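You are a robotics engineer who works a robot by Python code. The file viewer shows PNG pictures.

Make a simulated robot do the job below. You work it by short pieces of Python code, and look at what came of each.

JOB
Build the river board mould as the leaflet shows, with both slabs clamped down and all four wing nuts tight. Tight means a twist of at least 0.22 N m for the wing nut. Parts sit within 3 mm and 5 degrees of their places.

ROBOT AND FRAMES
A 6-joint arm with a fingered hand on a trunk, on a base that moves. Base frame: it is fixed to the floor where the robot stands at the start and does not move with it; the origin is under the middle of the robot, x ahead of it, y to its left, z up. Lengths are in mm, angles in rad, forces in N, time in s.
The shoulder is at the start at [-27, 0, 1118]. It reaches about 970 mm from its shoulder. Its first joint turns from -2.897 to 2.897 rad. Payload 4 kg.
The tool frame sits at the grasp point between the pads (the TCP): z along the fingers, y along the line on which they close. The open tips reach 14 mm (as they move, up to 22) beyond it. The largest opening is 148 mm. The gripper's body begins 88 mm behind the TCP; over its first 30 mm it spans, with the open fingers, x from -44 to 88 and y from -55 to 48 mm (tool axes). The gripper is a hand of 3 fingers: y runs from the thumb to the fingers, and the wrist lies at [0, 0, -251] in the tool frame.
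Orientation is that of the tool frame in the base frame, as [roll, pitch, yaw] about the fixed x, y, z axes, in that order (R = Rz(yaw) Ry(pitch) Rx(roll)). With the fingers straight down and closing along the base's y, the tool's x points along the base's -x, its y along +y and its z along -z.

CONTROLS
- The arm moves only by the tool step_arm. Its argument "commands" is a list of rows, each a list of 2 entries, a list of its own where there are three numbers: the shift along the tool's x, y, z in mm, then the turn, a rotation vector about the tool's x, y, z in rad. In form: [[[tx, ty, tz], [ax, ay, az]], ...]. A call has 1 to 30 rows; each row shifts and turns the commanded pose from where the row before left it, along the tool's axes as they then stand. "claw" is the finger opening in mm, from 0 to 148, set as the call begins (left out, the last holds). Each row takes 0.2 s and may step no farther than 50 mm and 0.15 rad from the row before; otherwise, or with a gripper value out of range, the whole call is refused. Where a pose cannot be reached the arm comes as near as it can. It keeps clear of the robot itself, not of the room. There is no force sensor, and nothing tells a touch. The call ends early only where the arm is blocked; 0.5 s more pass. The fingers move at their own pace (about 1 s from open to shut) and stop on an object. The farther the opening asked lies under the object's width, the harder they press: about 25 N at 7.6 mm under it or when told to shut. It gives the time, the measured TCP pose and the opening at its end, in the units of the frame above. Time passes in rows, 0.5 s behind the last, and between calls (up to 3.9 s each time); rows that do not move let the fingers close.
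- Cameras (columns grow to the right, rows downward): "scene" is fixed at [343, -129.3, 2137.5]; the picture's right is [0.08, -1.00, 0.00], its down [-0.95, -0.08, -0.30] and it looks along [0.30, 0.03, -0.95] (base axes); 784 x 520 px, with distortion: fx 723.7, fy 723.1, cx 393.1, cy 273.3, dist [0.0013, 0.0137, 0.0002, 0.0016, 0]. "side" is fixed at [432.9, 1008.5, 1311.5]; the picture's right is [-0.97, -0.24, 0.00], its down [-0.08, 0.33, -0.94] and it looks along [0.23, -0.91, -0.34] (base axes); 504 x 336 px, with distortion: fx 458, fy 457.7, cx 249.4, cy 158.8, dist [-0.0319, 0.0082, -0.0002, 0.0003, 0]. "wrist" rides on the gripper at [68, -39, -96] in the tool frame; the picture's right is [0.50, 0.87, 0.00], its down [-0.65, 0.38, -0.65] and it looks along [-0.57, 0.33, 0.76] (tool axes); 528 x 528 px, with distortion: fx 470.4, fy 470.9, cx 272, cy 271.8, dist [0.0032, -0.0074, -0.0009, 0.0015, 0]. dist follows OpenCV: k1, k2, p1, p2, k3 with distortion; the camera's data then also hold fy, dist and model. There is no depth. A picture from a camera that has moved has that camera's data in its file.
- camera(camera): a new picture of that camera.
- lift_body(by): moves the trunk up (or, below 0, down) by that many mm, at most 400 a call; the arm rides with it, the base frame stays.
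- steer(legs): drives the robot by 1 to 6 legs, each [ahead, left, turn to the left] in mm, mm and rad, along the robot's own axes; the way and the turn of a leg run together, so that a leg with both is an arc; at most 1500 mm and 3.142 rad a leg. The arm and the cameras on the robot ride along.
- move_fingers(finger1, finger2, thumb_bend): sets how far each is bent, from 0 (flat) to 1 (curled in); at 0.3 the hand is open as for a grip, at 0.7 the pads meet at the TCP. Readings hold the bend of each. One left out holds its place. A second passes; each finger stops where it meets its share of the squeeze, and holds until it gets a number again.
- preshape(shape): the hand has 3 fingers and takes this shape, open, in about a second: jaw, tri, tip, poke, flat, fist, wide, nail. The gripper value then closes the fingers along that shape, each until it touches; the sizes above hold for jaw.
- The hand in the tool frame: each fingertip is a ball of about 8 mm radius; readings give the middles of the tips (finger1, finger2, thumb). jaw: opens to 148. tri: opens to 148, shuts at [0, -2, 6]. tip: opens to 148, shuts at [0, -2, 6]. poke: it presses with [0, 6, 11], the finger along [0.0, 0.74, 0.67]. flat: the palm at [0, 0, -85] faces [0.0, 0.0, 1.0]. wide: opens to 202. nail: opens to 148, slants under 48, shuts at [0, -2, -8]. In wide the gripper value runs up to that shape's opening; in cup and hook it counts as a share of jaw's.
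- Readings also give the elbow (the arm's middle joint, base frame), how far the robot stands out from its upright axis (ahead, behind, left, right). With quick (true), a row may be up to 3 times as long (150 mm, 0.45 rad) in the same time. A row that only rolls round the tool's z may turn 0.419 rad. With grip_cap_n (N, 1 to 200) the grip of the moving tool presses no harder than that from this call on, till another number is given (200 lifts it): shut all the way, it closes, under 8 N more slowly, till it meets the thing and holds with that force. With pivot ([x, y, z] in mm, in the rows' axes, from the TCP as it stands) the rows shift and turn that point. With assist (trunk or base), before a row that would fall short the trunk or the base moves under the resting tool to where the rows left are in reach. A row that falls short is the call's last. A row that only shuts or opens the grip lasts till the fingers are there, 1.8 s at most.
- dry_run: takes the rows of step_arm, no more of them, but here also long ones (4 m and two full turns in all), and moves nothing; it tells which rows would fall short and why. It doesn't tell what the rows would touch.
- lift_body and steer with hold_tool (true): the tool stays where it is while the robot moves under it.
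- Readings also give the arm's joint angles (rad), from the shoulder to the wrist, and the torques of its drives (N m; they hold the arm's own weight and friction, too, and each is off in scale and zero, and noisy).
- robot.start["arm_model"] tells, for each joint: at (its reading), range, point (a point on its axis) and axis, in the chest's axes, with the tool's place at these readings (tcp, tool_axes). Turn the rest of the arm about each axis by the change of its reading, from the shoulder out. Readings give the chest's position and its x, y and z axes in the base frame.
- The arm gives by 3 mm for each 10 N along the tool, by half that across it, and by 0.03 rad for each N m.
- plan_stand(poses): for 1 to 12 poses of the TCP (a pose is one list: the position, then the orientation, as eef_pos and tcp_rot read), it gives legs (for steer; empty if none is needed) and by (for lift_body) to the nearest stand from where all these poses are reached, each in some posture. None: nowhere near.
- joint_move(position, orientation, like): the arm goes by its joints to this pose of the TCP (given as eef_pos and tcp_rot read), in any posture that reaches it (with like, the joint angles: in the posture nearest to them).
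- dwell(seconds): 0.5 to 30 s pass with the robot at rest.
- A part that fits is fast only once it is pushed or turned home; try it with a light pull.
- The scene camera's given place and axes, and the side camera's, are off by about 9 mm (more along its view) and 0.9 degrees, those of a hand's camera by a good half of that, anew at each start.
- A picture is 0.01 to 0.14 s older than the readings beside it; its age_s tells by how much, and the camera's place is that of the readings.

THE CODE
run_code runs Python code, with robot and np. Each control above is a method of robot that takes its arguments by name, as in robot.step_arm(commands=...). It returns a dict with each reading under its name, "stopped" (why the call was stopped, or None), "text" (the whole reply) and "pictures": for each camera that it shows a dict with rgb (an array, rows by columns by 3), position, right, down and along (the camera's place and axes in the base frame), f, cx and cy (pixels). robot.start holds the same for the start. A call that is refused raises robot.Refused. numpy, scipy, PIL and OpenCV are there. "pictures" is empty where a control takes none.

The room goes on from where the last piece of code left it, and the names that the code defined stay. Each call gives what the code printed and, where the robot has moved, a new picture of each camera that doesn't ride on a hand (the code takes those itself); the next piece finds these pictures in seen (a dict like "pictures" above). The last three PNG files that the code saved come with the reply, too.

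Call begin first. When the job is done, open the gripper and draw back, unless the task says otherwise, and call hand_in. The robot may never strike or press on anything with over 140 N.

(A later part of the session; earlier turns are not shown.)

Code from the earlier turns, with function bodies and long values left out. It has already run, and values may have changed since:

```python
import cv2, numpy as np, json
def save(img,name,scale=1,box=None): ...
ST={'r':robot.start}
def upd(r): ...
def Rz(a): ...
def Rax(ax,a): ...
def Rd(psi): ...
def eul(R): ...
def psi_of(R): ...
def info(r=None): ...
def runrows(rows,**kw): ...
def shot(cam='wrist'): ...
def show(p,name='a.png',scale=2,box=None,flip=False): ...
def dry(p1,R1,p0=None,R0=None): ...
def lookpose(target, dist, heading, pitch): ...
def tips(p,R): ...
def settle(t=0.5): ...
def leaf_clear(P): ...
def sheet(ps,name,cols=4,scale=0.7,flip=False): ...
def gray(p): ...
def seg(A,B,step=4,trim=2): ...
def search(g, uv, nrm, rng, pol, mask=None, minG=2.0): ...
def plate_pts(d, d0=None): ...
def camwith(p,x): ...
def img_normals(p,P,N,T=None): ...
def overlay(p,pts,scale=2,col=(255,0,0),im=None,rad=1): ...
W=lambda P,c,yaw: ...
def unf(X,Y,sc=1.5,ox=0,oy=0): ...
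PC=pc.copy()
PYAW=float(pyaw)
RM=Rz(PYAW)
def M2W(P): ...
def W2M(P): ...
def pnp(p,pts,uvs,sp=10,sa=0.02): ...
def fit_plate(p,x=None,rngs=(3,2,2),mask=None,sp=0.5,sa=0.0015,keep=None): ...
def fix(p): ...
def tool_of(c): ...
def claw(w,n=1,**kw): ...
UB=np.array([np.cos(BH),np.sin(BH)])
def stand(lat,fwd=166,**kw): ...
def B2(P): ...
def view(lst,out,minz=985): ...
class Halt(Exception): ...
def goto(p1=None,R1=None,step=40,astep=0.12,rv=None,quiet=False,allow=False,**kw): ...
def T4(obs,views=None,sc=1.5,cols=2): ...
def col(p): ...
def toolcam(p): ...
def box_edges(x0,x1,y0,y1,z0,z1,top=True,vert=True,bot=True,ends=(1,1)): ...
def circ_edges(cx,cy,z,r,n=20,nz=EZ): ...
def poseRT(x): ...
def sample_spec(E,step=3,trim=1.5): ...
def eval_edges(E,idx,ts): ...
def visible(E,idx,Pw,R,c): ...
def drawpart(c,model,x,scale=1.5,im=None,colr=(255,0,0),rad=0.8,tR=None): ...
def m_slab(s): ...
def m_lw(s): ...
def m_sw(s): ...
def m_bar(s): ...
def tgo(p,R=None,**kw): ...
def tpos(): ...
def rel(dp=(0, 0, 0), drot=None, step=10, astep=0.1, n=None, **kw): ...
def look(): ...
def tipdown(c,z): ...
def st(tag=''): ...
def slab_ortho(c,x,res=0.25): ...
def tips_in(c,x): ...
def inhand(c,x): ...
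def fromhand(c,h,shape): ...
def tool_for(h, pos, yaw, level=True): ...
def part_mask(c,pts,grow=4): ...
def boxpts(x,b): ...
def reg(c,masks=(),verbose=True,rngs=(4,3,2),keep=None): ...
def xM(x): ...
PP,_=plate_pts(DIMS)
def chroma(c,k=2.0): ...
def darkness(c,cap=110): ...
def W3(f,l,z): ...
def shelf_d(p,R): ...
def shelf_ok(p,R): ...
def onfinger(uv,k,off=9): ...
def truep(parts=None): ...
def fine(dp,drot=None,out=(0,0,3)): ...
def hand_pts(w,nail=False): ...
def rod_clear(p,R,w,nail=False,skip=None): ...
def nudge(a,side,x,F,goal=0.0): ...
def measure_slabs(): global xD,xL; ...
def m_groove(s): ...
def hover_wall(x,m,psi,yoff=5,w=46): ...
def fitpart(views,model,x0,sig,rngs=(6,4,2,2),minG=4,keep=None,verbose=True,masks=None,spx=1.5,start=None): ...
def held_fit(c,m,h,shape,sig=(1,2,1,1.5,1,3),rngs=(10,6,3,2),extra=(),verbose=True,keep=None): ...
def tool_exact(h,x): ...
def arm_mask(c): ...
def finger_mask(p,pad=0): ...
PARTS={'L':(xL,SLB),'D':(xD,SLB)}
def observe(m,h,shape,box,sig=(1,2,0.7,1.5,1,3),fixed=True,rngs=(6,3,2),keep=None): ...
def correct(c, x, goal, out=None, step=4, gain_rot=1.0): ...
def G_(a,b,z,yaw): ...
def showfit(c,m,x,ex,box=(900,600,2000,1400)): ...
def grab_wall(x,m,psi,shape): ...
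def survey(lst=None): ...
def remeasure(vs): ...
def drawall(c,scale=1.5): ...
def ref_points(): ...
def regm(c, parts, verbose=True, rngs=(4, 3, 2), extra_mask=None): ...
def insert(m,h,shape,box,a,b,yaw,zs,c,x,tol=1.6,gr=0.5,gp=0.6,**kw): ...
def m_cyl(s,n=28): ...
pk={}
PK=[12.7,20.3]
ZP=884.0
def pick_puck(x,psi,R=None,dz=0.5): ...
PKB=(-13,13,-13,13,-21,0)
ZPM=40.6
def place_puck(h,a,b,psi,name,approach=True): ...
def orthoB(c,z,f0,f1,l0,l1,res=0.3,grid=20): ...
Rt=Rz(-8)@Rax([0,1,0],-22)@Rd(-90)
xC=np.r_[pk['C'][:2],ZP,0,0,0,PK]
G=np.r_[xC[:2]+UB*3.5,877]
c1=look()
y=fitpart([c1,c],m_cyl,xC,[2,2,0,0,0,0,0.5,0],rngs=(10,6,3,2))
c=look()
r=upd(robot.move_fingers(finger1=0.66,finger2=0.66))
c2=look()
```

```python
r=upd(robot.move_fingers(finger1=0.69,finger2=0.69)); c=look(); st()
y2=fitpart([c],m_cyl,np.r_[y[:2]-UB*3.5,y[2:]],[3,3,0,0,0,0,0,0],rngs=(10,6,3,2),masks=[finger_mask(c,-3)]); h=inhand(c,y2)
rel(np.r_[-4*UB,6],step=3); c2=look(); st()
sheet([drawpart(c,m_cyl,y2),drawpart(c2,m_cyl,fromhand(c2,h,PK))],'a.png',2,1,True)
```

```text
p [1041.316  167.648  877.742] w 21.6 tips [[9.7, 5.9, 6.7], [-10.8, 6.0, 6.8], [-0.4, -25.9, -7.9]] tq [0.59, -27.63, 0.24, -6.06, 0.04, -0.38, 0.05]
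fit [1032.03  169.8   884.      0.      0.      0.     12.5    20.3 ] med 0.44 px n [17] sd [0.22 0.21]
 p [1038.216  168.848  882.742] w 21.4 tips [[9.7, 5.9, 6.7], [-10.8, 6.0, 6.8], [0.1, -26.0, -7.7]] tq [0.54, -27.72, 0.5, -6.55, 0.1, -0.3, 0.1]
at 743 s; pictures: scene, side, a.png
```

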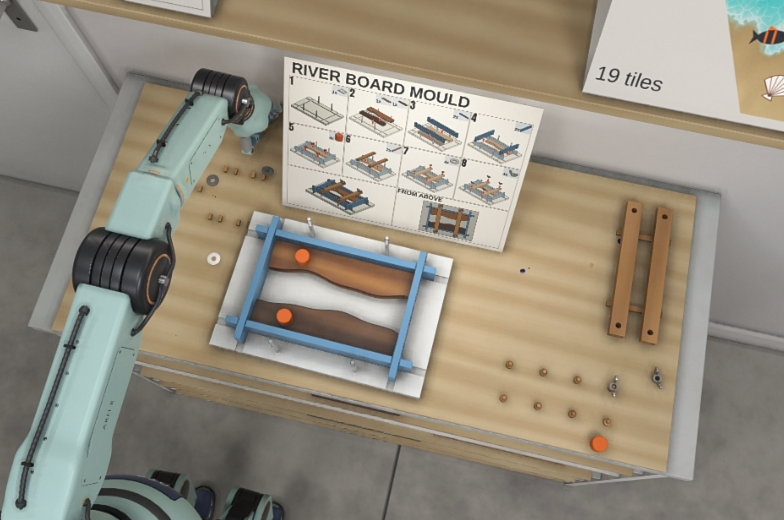

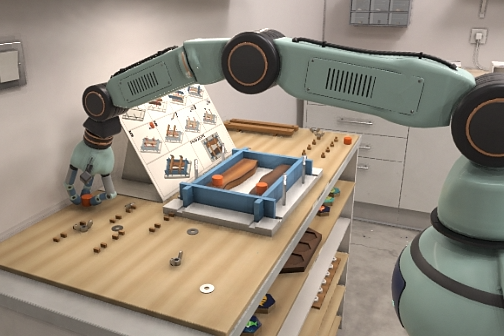

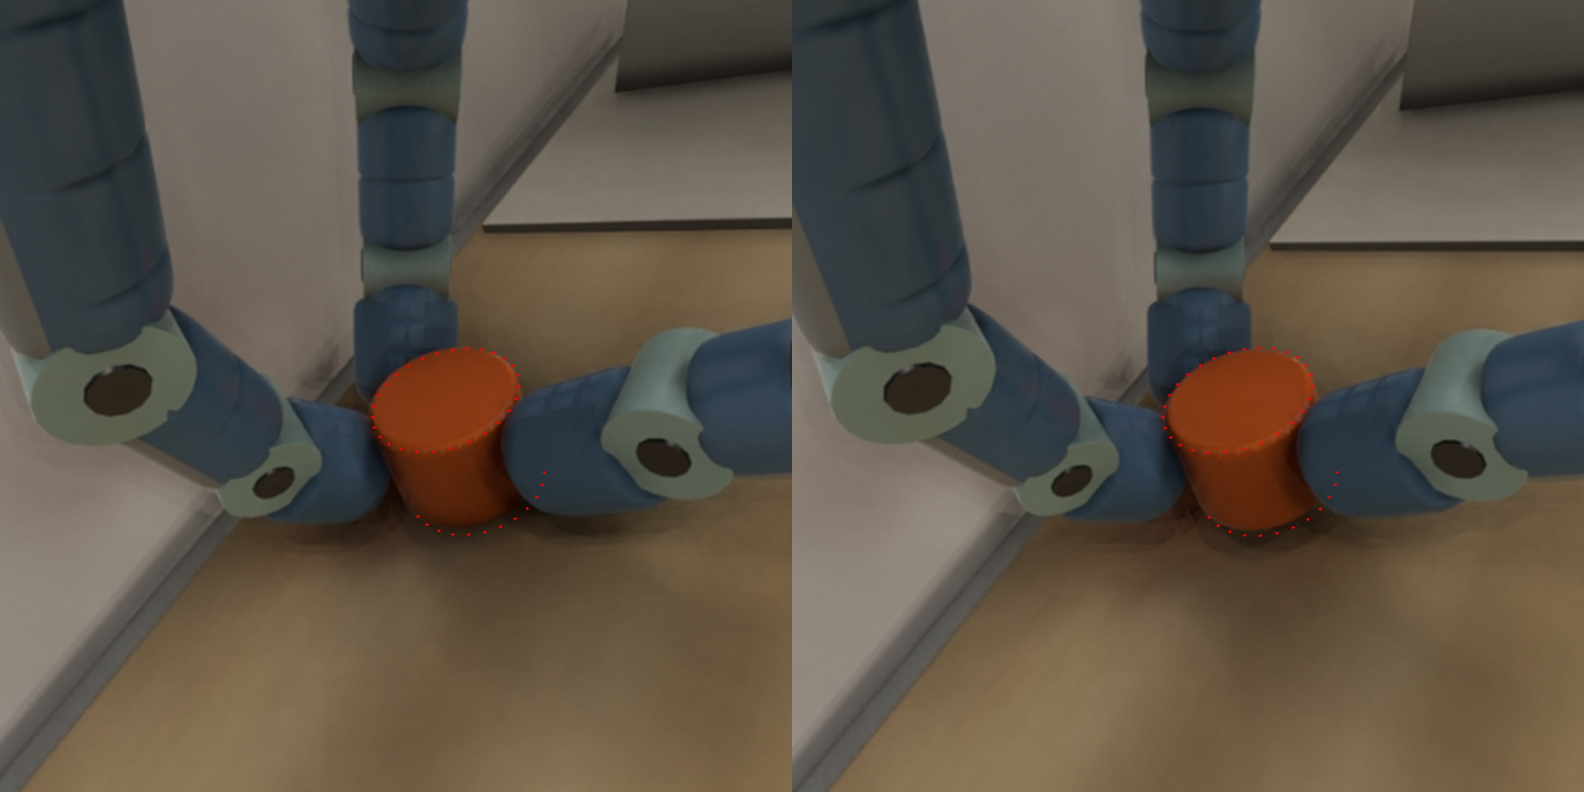

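```python
rel(np.r_[-20*UB,28],step=6); tgo(W3(785,460,912),Rt,step=12); tgo(W3(785,460,883),Rt,step=6); c=look(); z=fromhand(c,h,PK)[2]
rel((0,0,ZP-z-0.3),step=2); c=look(); xC2=fromhand(c,h,PK); print(B2(xC2[:3]))
upd(robot.move_fingers(finger1=0.57,finger2=0.57)); settle(); rel(np.r_[-4*UB,0],step=4); rel((0,0,60),step=8)
upd(robot.preshape(shape='jaw')); claw(46); upd(robot.lift_body(by=-35))
tgo(np.r_[xC2[:2],960],Rd(-100))
h0=pick_puck(xC2,-100.1,dz=-0.5)
```

```text
[774.227 459.402 883.869]
fit [834.39 348.47 884.     0.     0.     0.    12.32  20.3 ] med 0.42 px n [40] sd [0.15 0.15 0.11]
Traceback (most recent call last):
  File "code82", line 6, in <module>
    h0=pick_puck(xC2,-100.1,dz=-0.5)
  File "code74", line 6, in pick_puck
    if ST['fit'][0]>0.9 or ST['fit'][1]<12 or np.linalg.norm(y[:2]-x[:2])>4: save(drawpart(c,m_cyl,y)[::-1,::-1],'a.png'); raise Halt('moved')
                                                                                                                           ^^^^^^^^^^^^^^^^^^^
Halt: moved
at 765 s; pictures: scene, side, a.png
```

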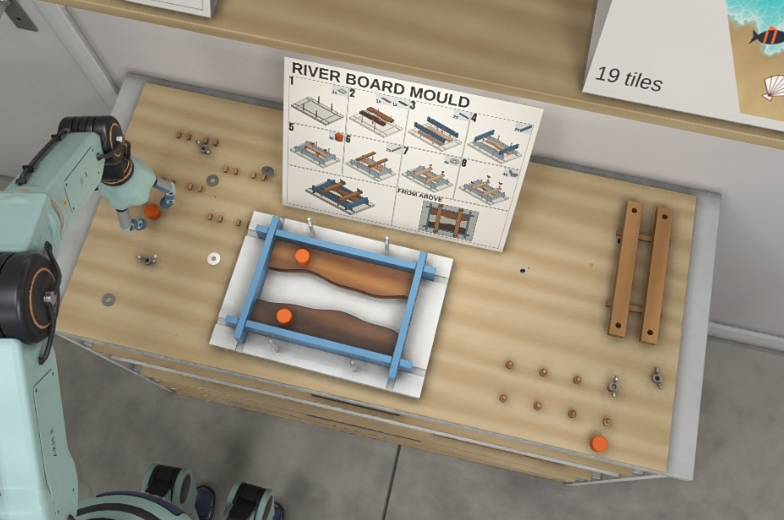

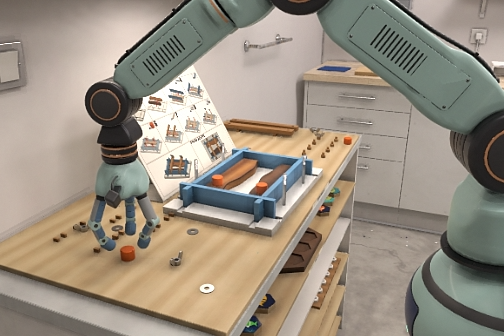

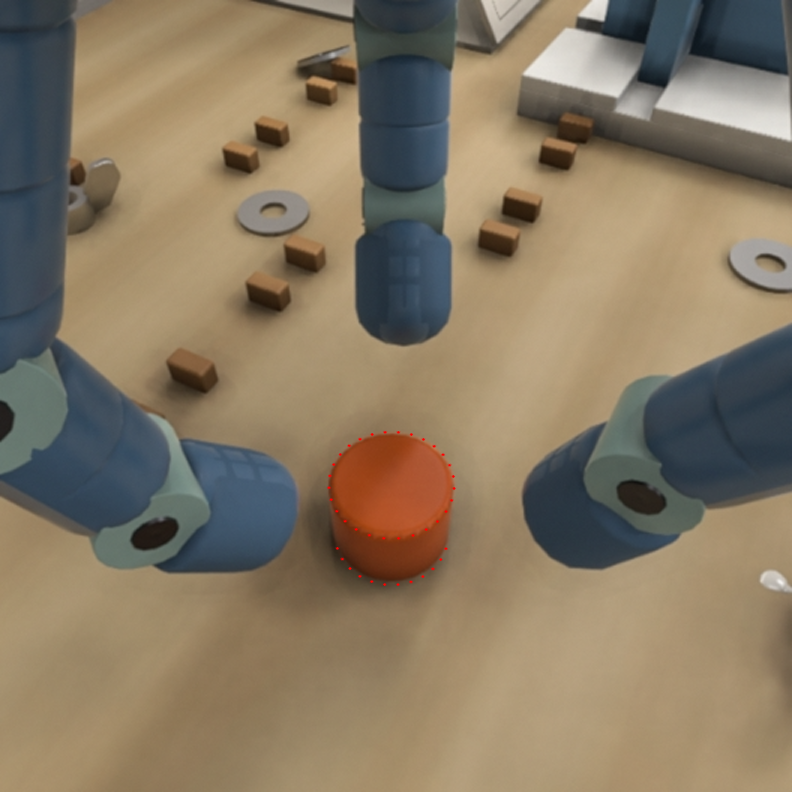

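```python
h0=pick_puck(np.array([834.4,348.5]),-100.1,dz=-0.5)
tgo(W3(720,440,1000),step=20); stand(-100,195)
place_puck(h0,55.5,-70,-100.1,'PBR')
```

```text
fit [833.94 347.24 884.     0.     0.     0.    12.43  20.3 ] med 0.41 px n [38] sd [0.16 0.15 0.11]
 p [835.616 347.148 882.742] w 46.4 tips [[27.4, 15.5, 5.8], [-26.9, 16.1, 5.4], [-0.4, -31.0, 5.3]] tq [-0.26, -23.34, -0.01, -4.91, 0.06, -0.01, 0.02]
 p [835.716 347.148 882.842] w 22.8 tips [[15.4, 10.1, 4.2], [-16.2, 10.7, 5.0], [0.3, -18.3, 6.3]] tq [0.08, -23.46, 0.22, -5.09, 0.03, 0.05, 0.02]
fit [835.46 345.98 883.95   0.     0.     0.    12.7   20.3 ] med 1.14 px n [22] sd [0.2  0.31 0.29]
[-1.002  0.466 -1.316]
 p [834.716 347.948 890.342] w 22.8 tips [[15.4, 10.1, 4.2], [-16.2, 10.7, 5.0], [0.3, -18.3, 6.3]] tq [-0.09, -23.17, 0.23, -5.21, 0.06, -0.02, 0.01]
stand: fwd 196 lat -98 head -0.134
[ 56.356 -67.859  60.559]
[ 55.834 -70.411  48.221]
[ 55.601 -70.33   42.309]
[ 55.286 -69.487  41.329]
reg [ 0.14 -0.01 -0.03] med 0.09 113
fit [731.36 -86.58 919.97   0.     0.     0.    12.7   20.3 ] med 0.45 px n [40] sd [0.16 0.21 0.29]
PBR [ 55.746 -70.193  40.548]
at 792 s; pictures: scene, side, a.png, b.png
```

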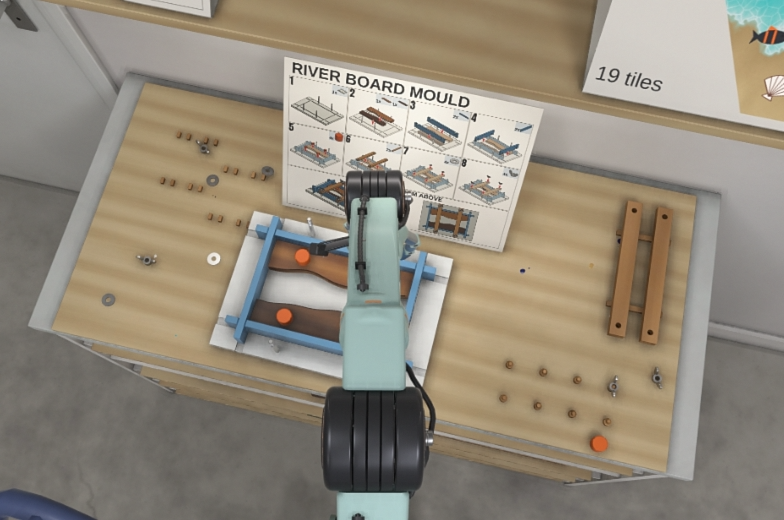

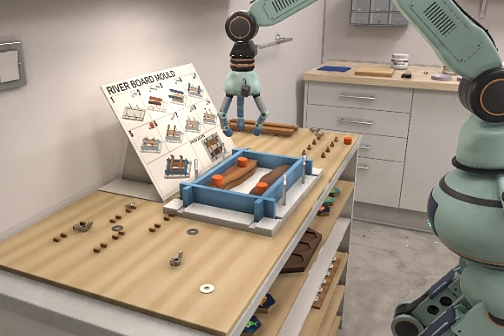

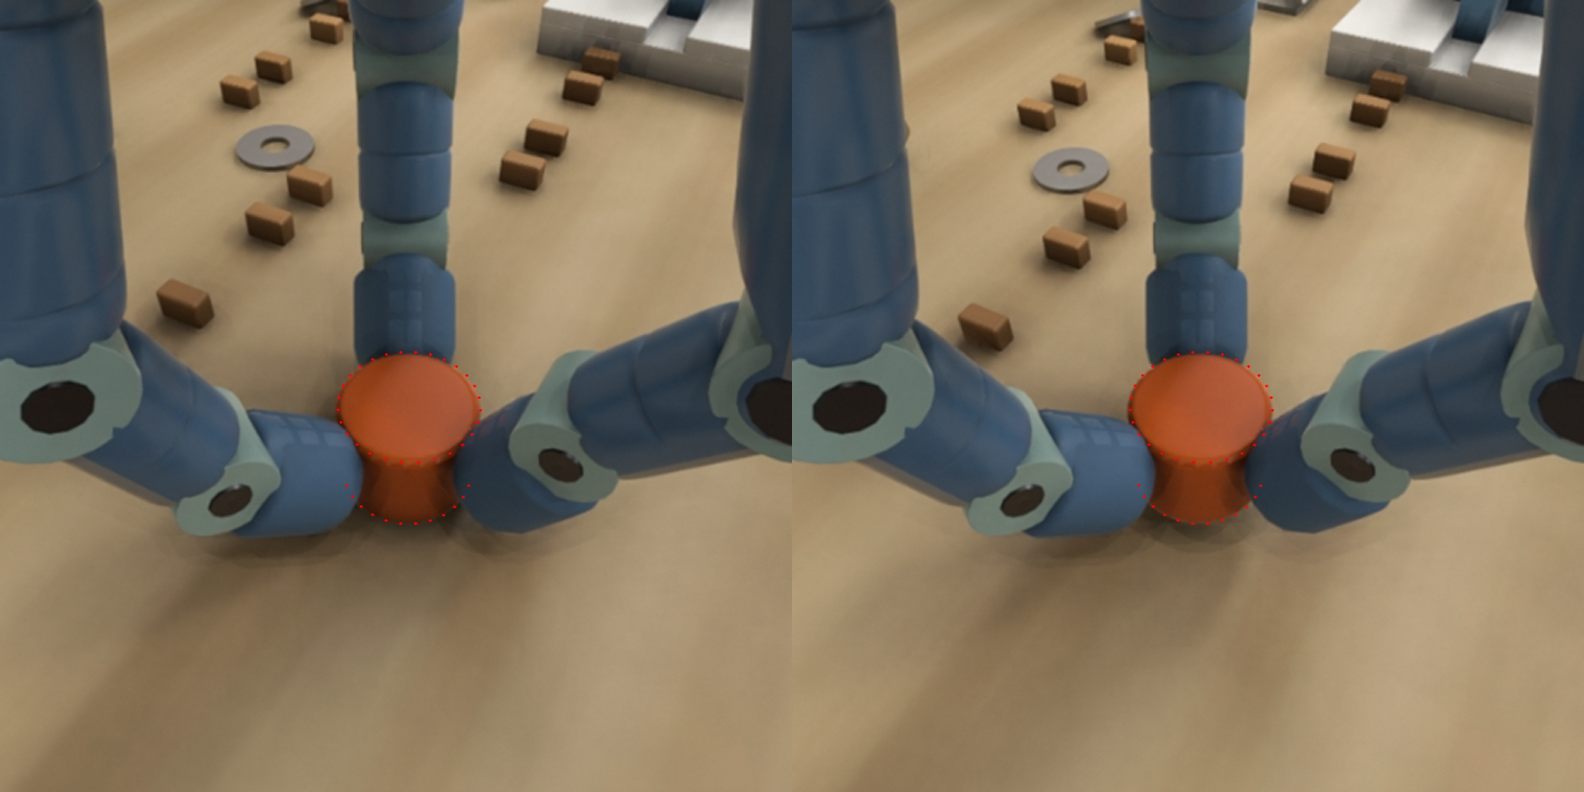

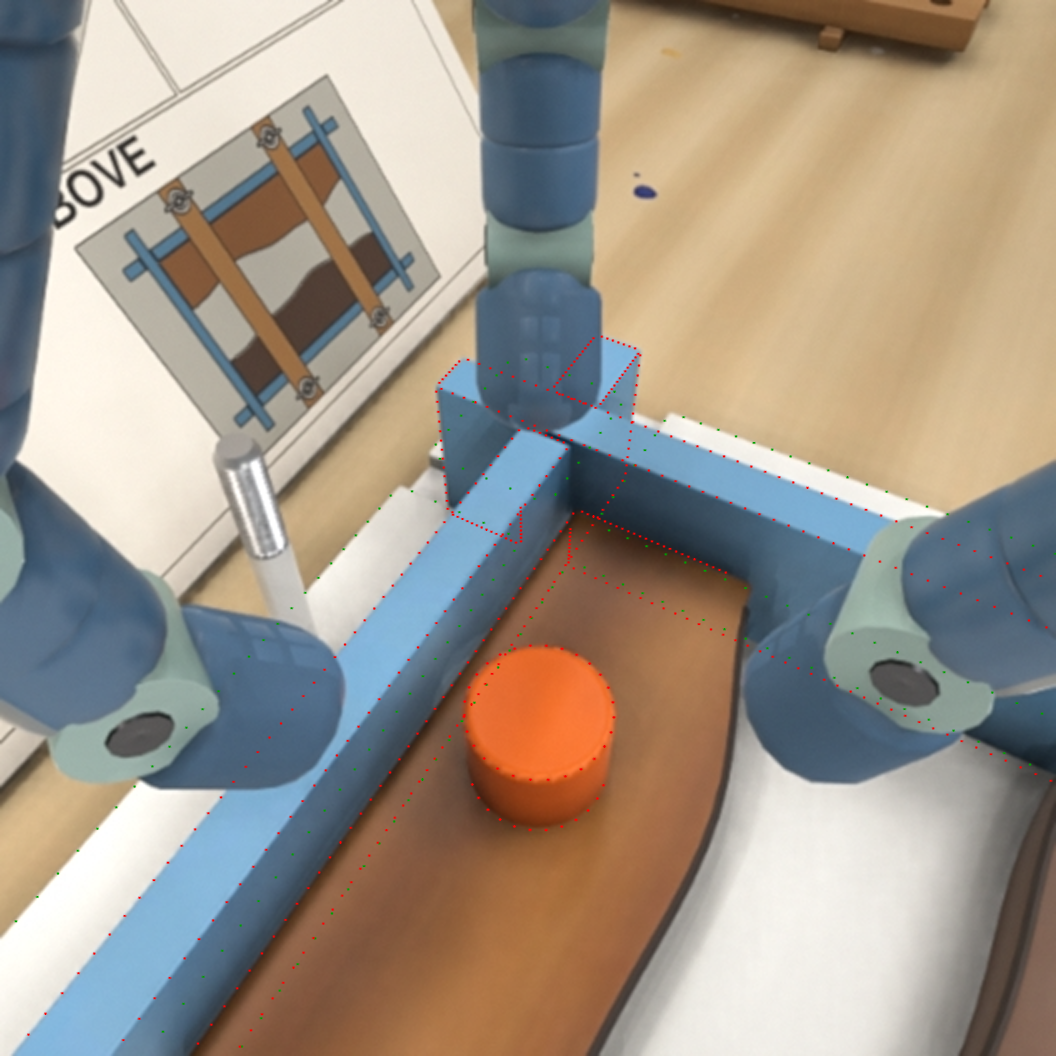

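```python
tgo(W3(560,-400,995),Rd(-100),step=30)
h0=pick_puck(pk['D'],-100.1,dz=-0.5)
tgo(W3(560,-400,995),step=15)
place_puck(h0,-55.5,-70,-40.1,'PFR')
```

```text
OFF by [ 0.048  0.78  -4.858] [ 0.062  0.023 -0.187] | []
fit [ 475.26 -479.24  884.      0.      0.      0.     12.55   20.3 ] med 0.29 px n [39] sd [0.15 0.14 0.1 ]
 p [ 473.916 -477.952  883.042] w 44.9 tips [[27.3, 16.5, 5.3], [-25.9, 14.8, 5.7], [-0.5, -31.6, 5.5]] tq [1.78, -18.18, -0.12, -3.52, 0.12, -0.05, 0.12]
 p [ 473.916 -477.952  883.142] w 23.2 tips [[15.9, 9.0, 6.5], [-15.8, 9.6, 4.5], [-0.2, -17.8, 6.2]] tq [2.46, -18.52, 0.3, -3.8, 0.0, 0.05, 0.06]
fit [ 475.29 -478.7   883.95    0.      0.      0.     12.7    20.3 ] med 0.60 px n [23] sd [0.2  0.26 0.29]
[-0.516  1.103 -1.096]
 p [ 473.716 -478.452  891.242] w 23.2 tips [[15.9, 9.0, 6.5], [-15.8, 9.6, 4.5], [-0.2, -17.8, 6.2]] tq [1.91, -18.24, 0.38, -4.04, 0.05, 0.06, 0.07]
[-54.061 -71.663  58.982]
[-55.517 -70.621  48.734]
[-55.588 -69.588  42.428]
[-55.642 -69.554  40.294]
reg [ 0.31  0.32 -0.36] med 0.19 252
fit [621.44 -65.78 920.03   0.     0.     0.    12.7   20.3 ] med 0.36 px n [40] sd [0.21 0.16 0.29]
PFR [-56.119 -69.021  40.614]
at 821 s; pictures: scene, side, a.png, b.png
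```

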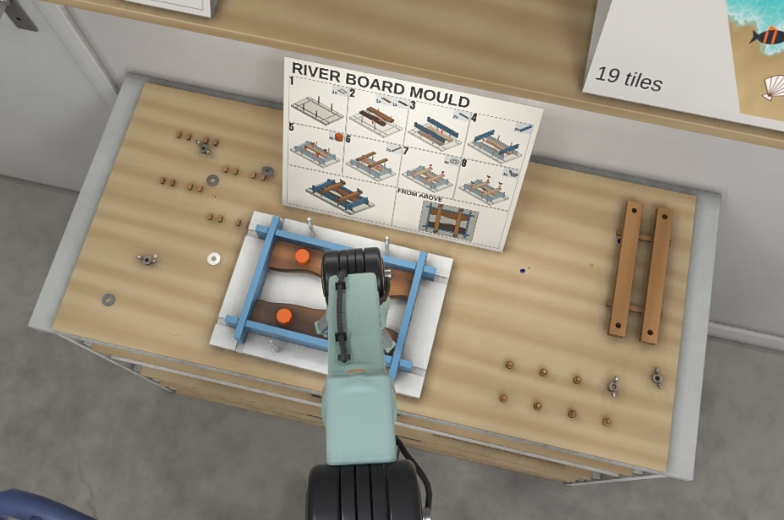

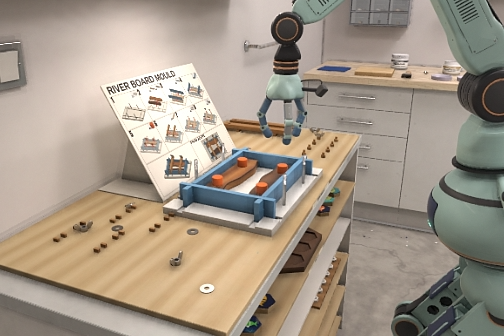

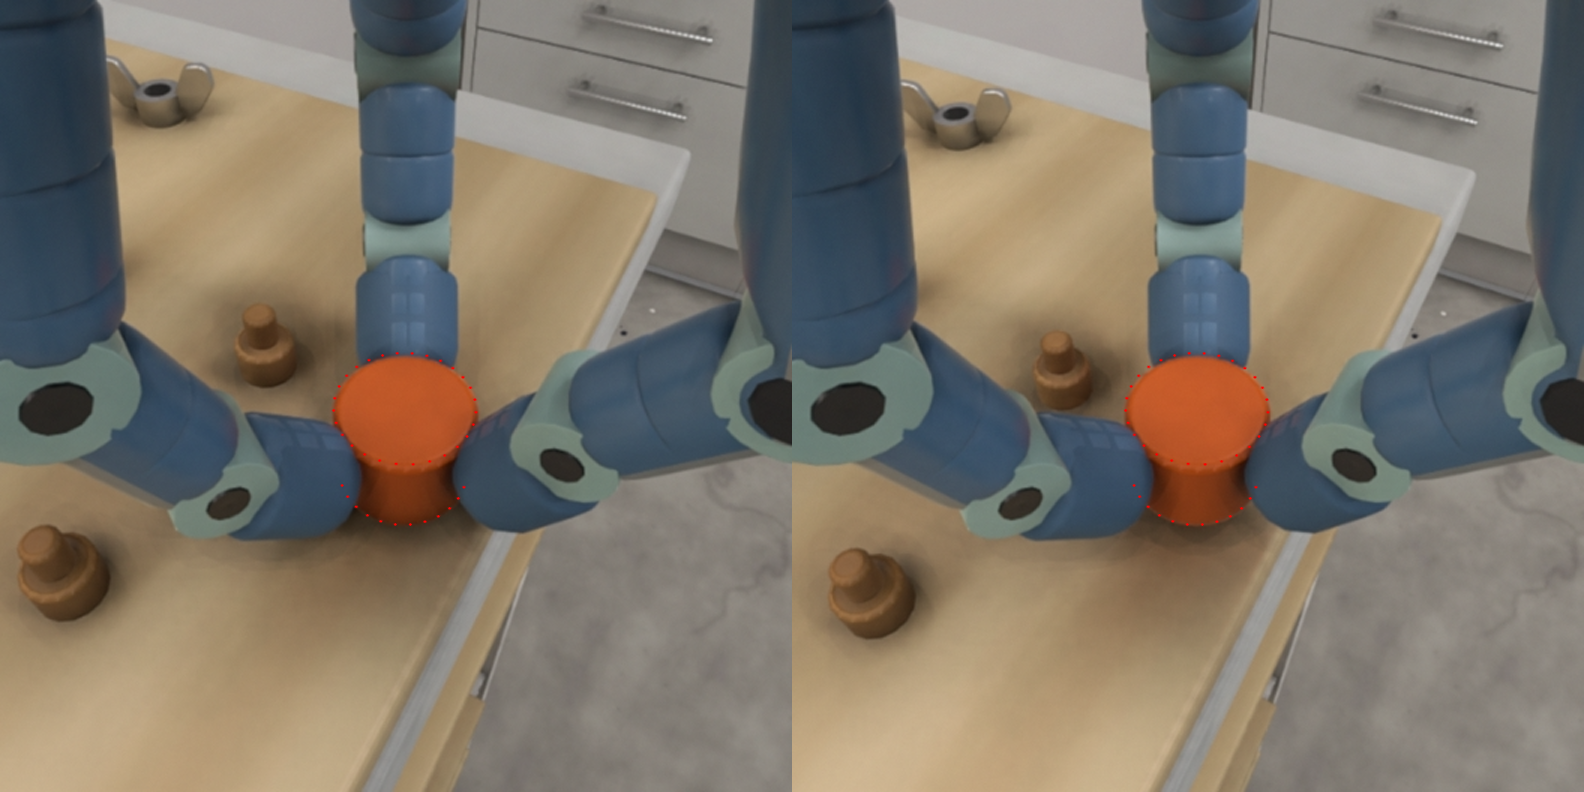

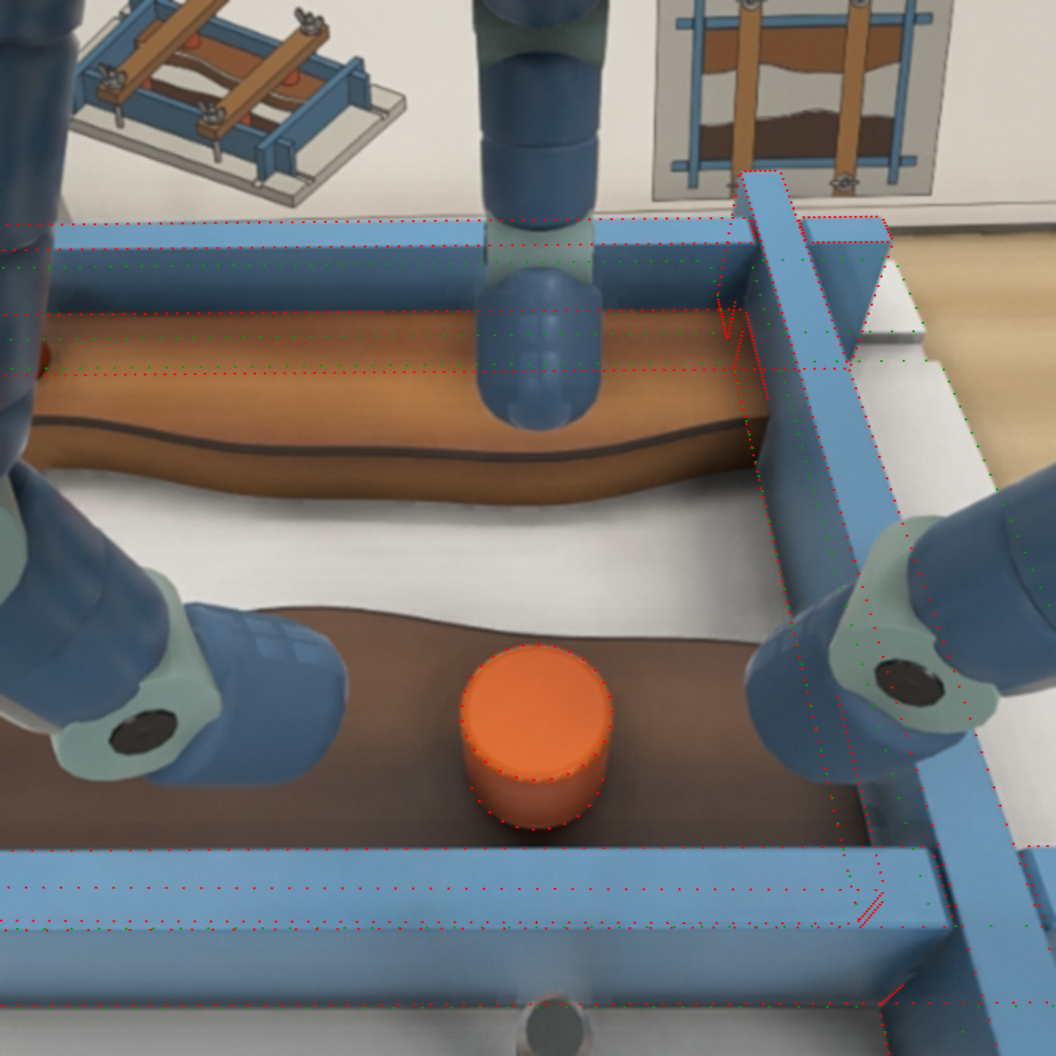

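```python
claw(148)
vs=survey([(M2W([0,0,30]),310,PYAW,62),(M2W([0,10,30]),290,PYAW+90,62),(M2W([0,0,30]),310,PYAW,62),(M2W([0,-10,30]),290,PYAW-90,62)]); remeasure(vs)
for k in('PFL','PBL','PFR','PBR'):
    x=fitpart(vs,m_cyl,PARTS[k][0],[2,2,2,0,0,0,1,0],rngs=(4,3,2),keep=lambda P,Pw,c:P[:,2]>-1,verbose=False); print(k,xM(x)[:3],x[6],ST['fit']); PARTS[k]=(x,PKB)
def drawall(c,scale=1.5):
    im=overlay(c,M2W(PP),scale,(0,160,0),rad=0.6)
    for k,(x,b) in PARTS.items():
        m={'L':m_slab,'D':m_slab,'W':m_lw,'S':m_sw,'B':m_bar,'P':m_cyl}.get(k[0])
        if m: im=drawpart(c,m,x,scale,im,rad=0.6,colr=(255,0,0) if k[0]!='P' else (0,0,255))
    return im
sheet([drawall(c) for c in vs[1:3]],'a.png',2,1,True)
```

```text
reg [ 0.17 -0.11  0.25] med 0.20 589
reg [ 0.35 -0.37  0.02] med 0.13 541
reg [-0.16 -0.6  -0.8 ] med 0.19 583
reg [-0.09  0.49 -0.16] med 0.12 547
L [78.92 -0.45 19.8  89.85  0.    0.  ] 0.08 21
D [-78.47   0.93  19.8  -90.37   0.     0.  ] 0.10 10
W1 [86.58  0.05 39.9  90.   -0.03 -0.49] 0.13 969
W2 [-85.52   0.79  40.42  90.01   0.05   0.18] 0.10 843
S1 [   0.86 -135.94   40.14    0.01   -0.07   -0.3 ] 0.12 532
S2 [  0.33 136.24  40.     0.02   0.04   0.36] 0.17 481
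PFL [-57.057  69.186  39.876] 12.859277012741153 (np.float64(0.11823639283608259), 112)
PBL [55.444 69.975 39.794] 12.750970872072045 (np.float64(0.145877508920311), 112)
PFR [-56.119 -69.034  39.859] 12.854427796513026 (np.float64(0.12990228177357066), 112)
PBR [ 55.911 -70.282  39.774] 12.759638487093442 (np.float64(0.1574787206421719), 112)
at 835 s; pictures: scene, side, a.png
```

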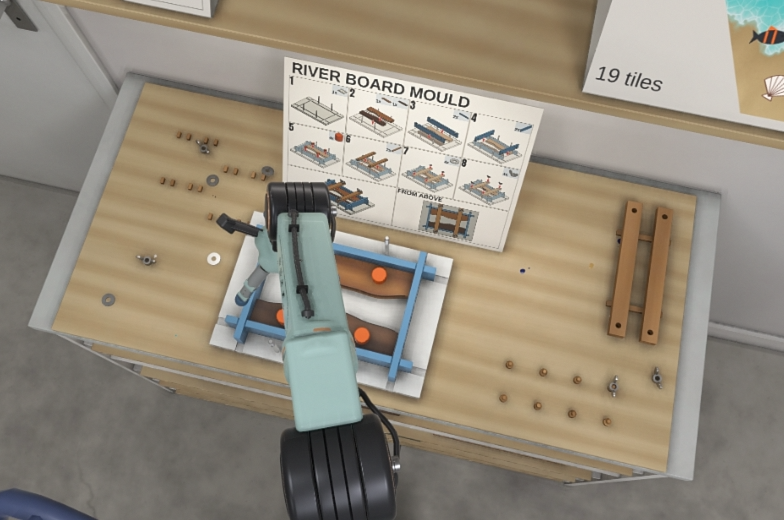

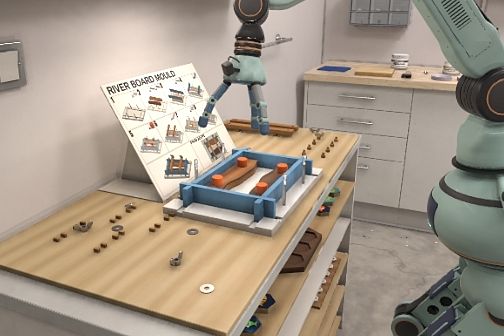

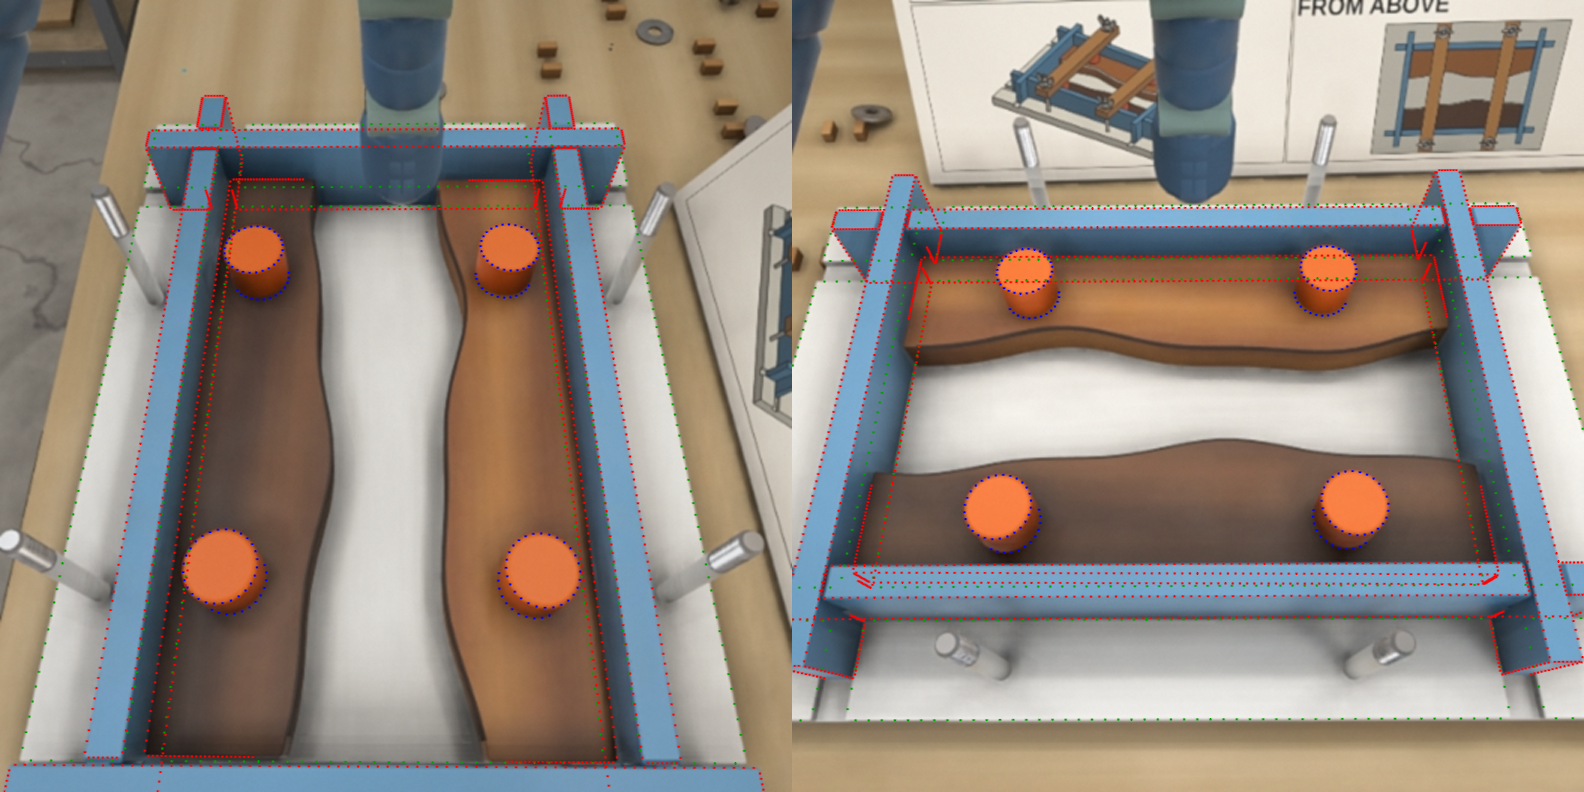

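```python
Rt=Rd(-40.1); tgo(M2W([-55.5,70,120]),Rt,claw=33); xp=PARTS.pop('PFL')[0]; xp[2]=PC[2]+ZPM; xp[6:]=PK
tgo(M2W([-55.9,69.8,62]),Rt,step=15)
for i in range(2):
    c=look(); c=regm(c,[(xp,PKB)],verbose=False); e=np.array([-55.9,69.8,58 if i==0 else 40.6])-W2M(tool_of(c)[0]); print(e); rel(RM@e,step=4)
claw(27,1,grip_cap_n=10); claw(16,2); cg=look(); st(); cg=regm(cg,[(xp,PKB)],verbose=False)
xg=fitpart([cg],m_cyl,xp,[2,2,0.2,0,0,0,0,0],rngs=(8,4,3,2),masks=[finger_mask(cg,-3)]); h=inhand(cg,xg); print(h[0],xM(xg))
rel((0,0,2.2),step=2); place_puck(h,-55.3,70,-40.1,'PFL',approach=False)
```

```text
[-2.162  0.325 -3.165]
[ -0.435  -0.107 -18.061]
 p [645.416  71.148 919.842] w 27.7 tips [[14.8, 8.5, 4.6], [-15.7, 9.1, 3.9], [-0.2, -20.2, 5.2]] tq [-0.56, -19.78, -0.01, -4.79, 0.08, 0.03, 0.06]
fit [645.17  69.96 920.03   0.     0.     0.    12.7   20.3 ] med 0.70 px n [22] sd [0.25 0.2  0.2 ]
[-0.151 -1.042 -0.376] [-56.606  68.769  40.614  10.117   0.      0.   ]
[-56.227  69.396  42.437]
[-55.288  69.701  42.273]
[-55.335  69.687  40.836]
reg [ 0.46 -0.25  0.02] med 0.14 251
fit [646.7   70.63 920.02   0.     0.     0.    12.7   20.3 ] med 0.42 px n [4] sd [0.45 1.65 0.3 ]
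PFL [-55.211  69.704  40.601]
at 854 s; pictures: scene, side, b.png
```

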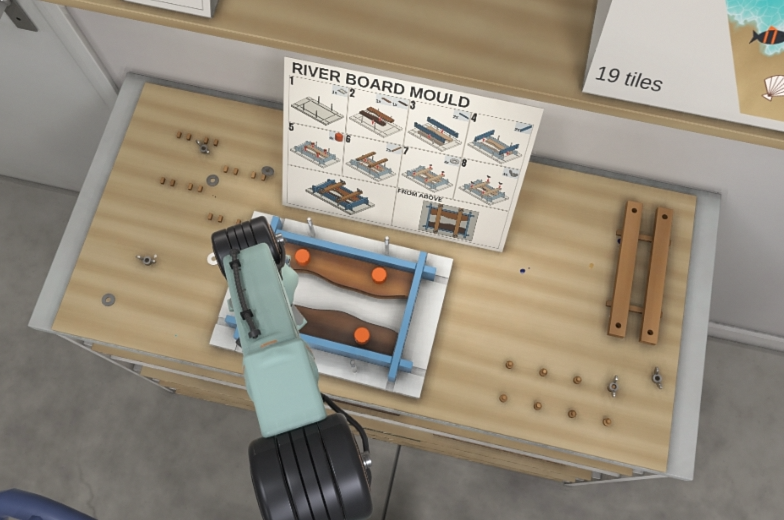

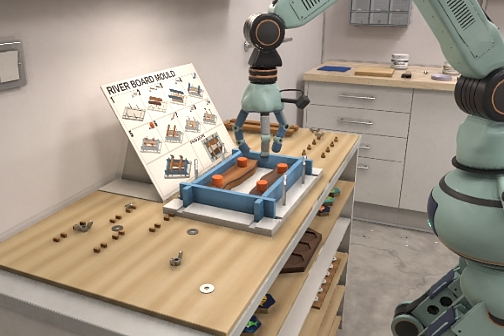

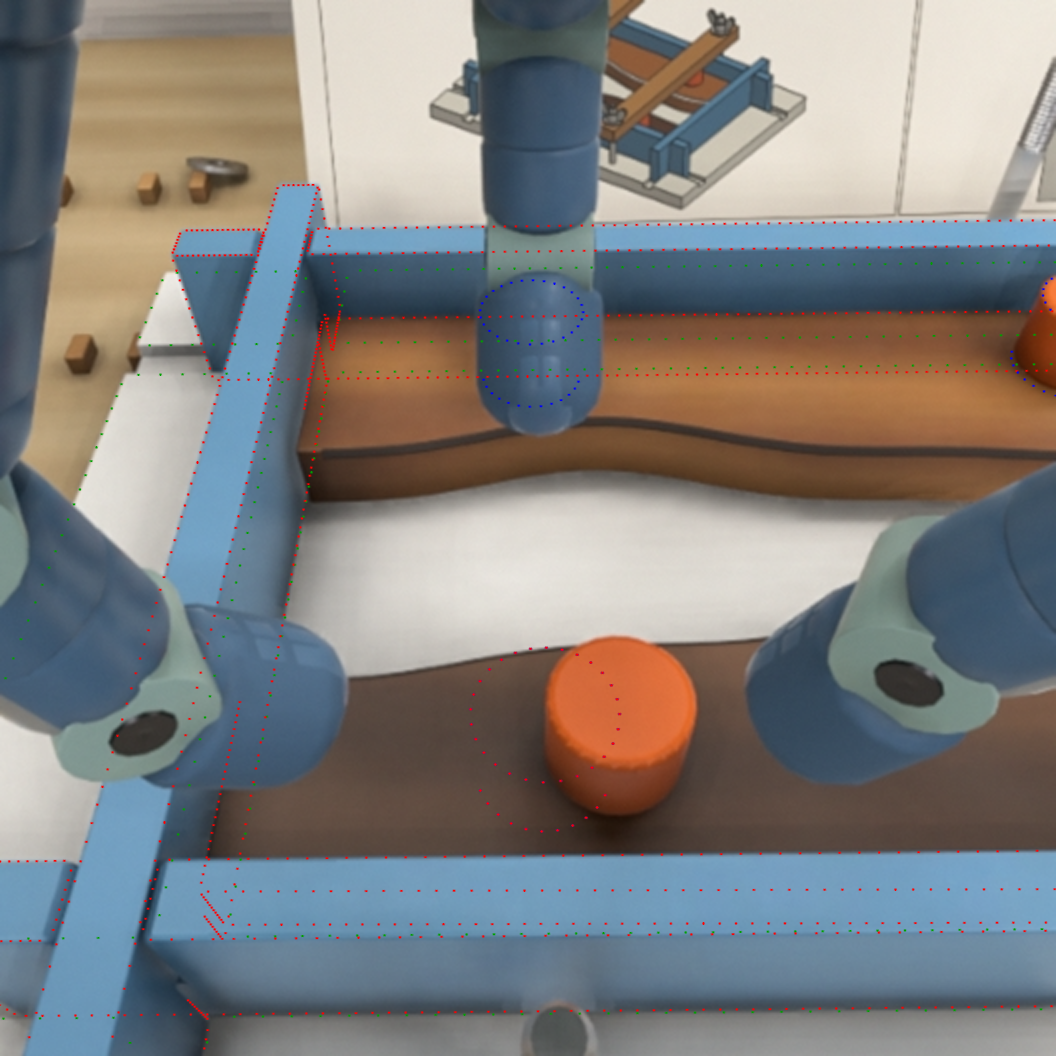

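```python
import inspect
PARTS.pop('PFL',None)
c=look(); x0=np.r_[M2W([-53,57,ZPM]),0,0,0,PK]
c=regm(c,[(x0,PKB)])
x=fitpart([c],m_cyl,x0,[4,4,0.3,0,0,0,0,0],rngs=(14,10,6,3,2)); print(xM(x))
save(drawpart(c,m_cyl,x,2,drawall(c,2))[::-1,::-1],'a.png')
save(shot('scene')['rgb'],'b.png',2)
```

```text
reg [ 0.94  0.24 -0.01] med 0.19 287
fit [646.87  57.05 920.02   0.     0.     0.    12.7   20.3 ] med 0.37 px n [39] sd [0.21 0.17 0.3 ]
[-52.666  56.364  40.603  10.117   0.      0.   ]
at 854 s; pictures: scene, side, a.png, b.png
```

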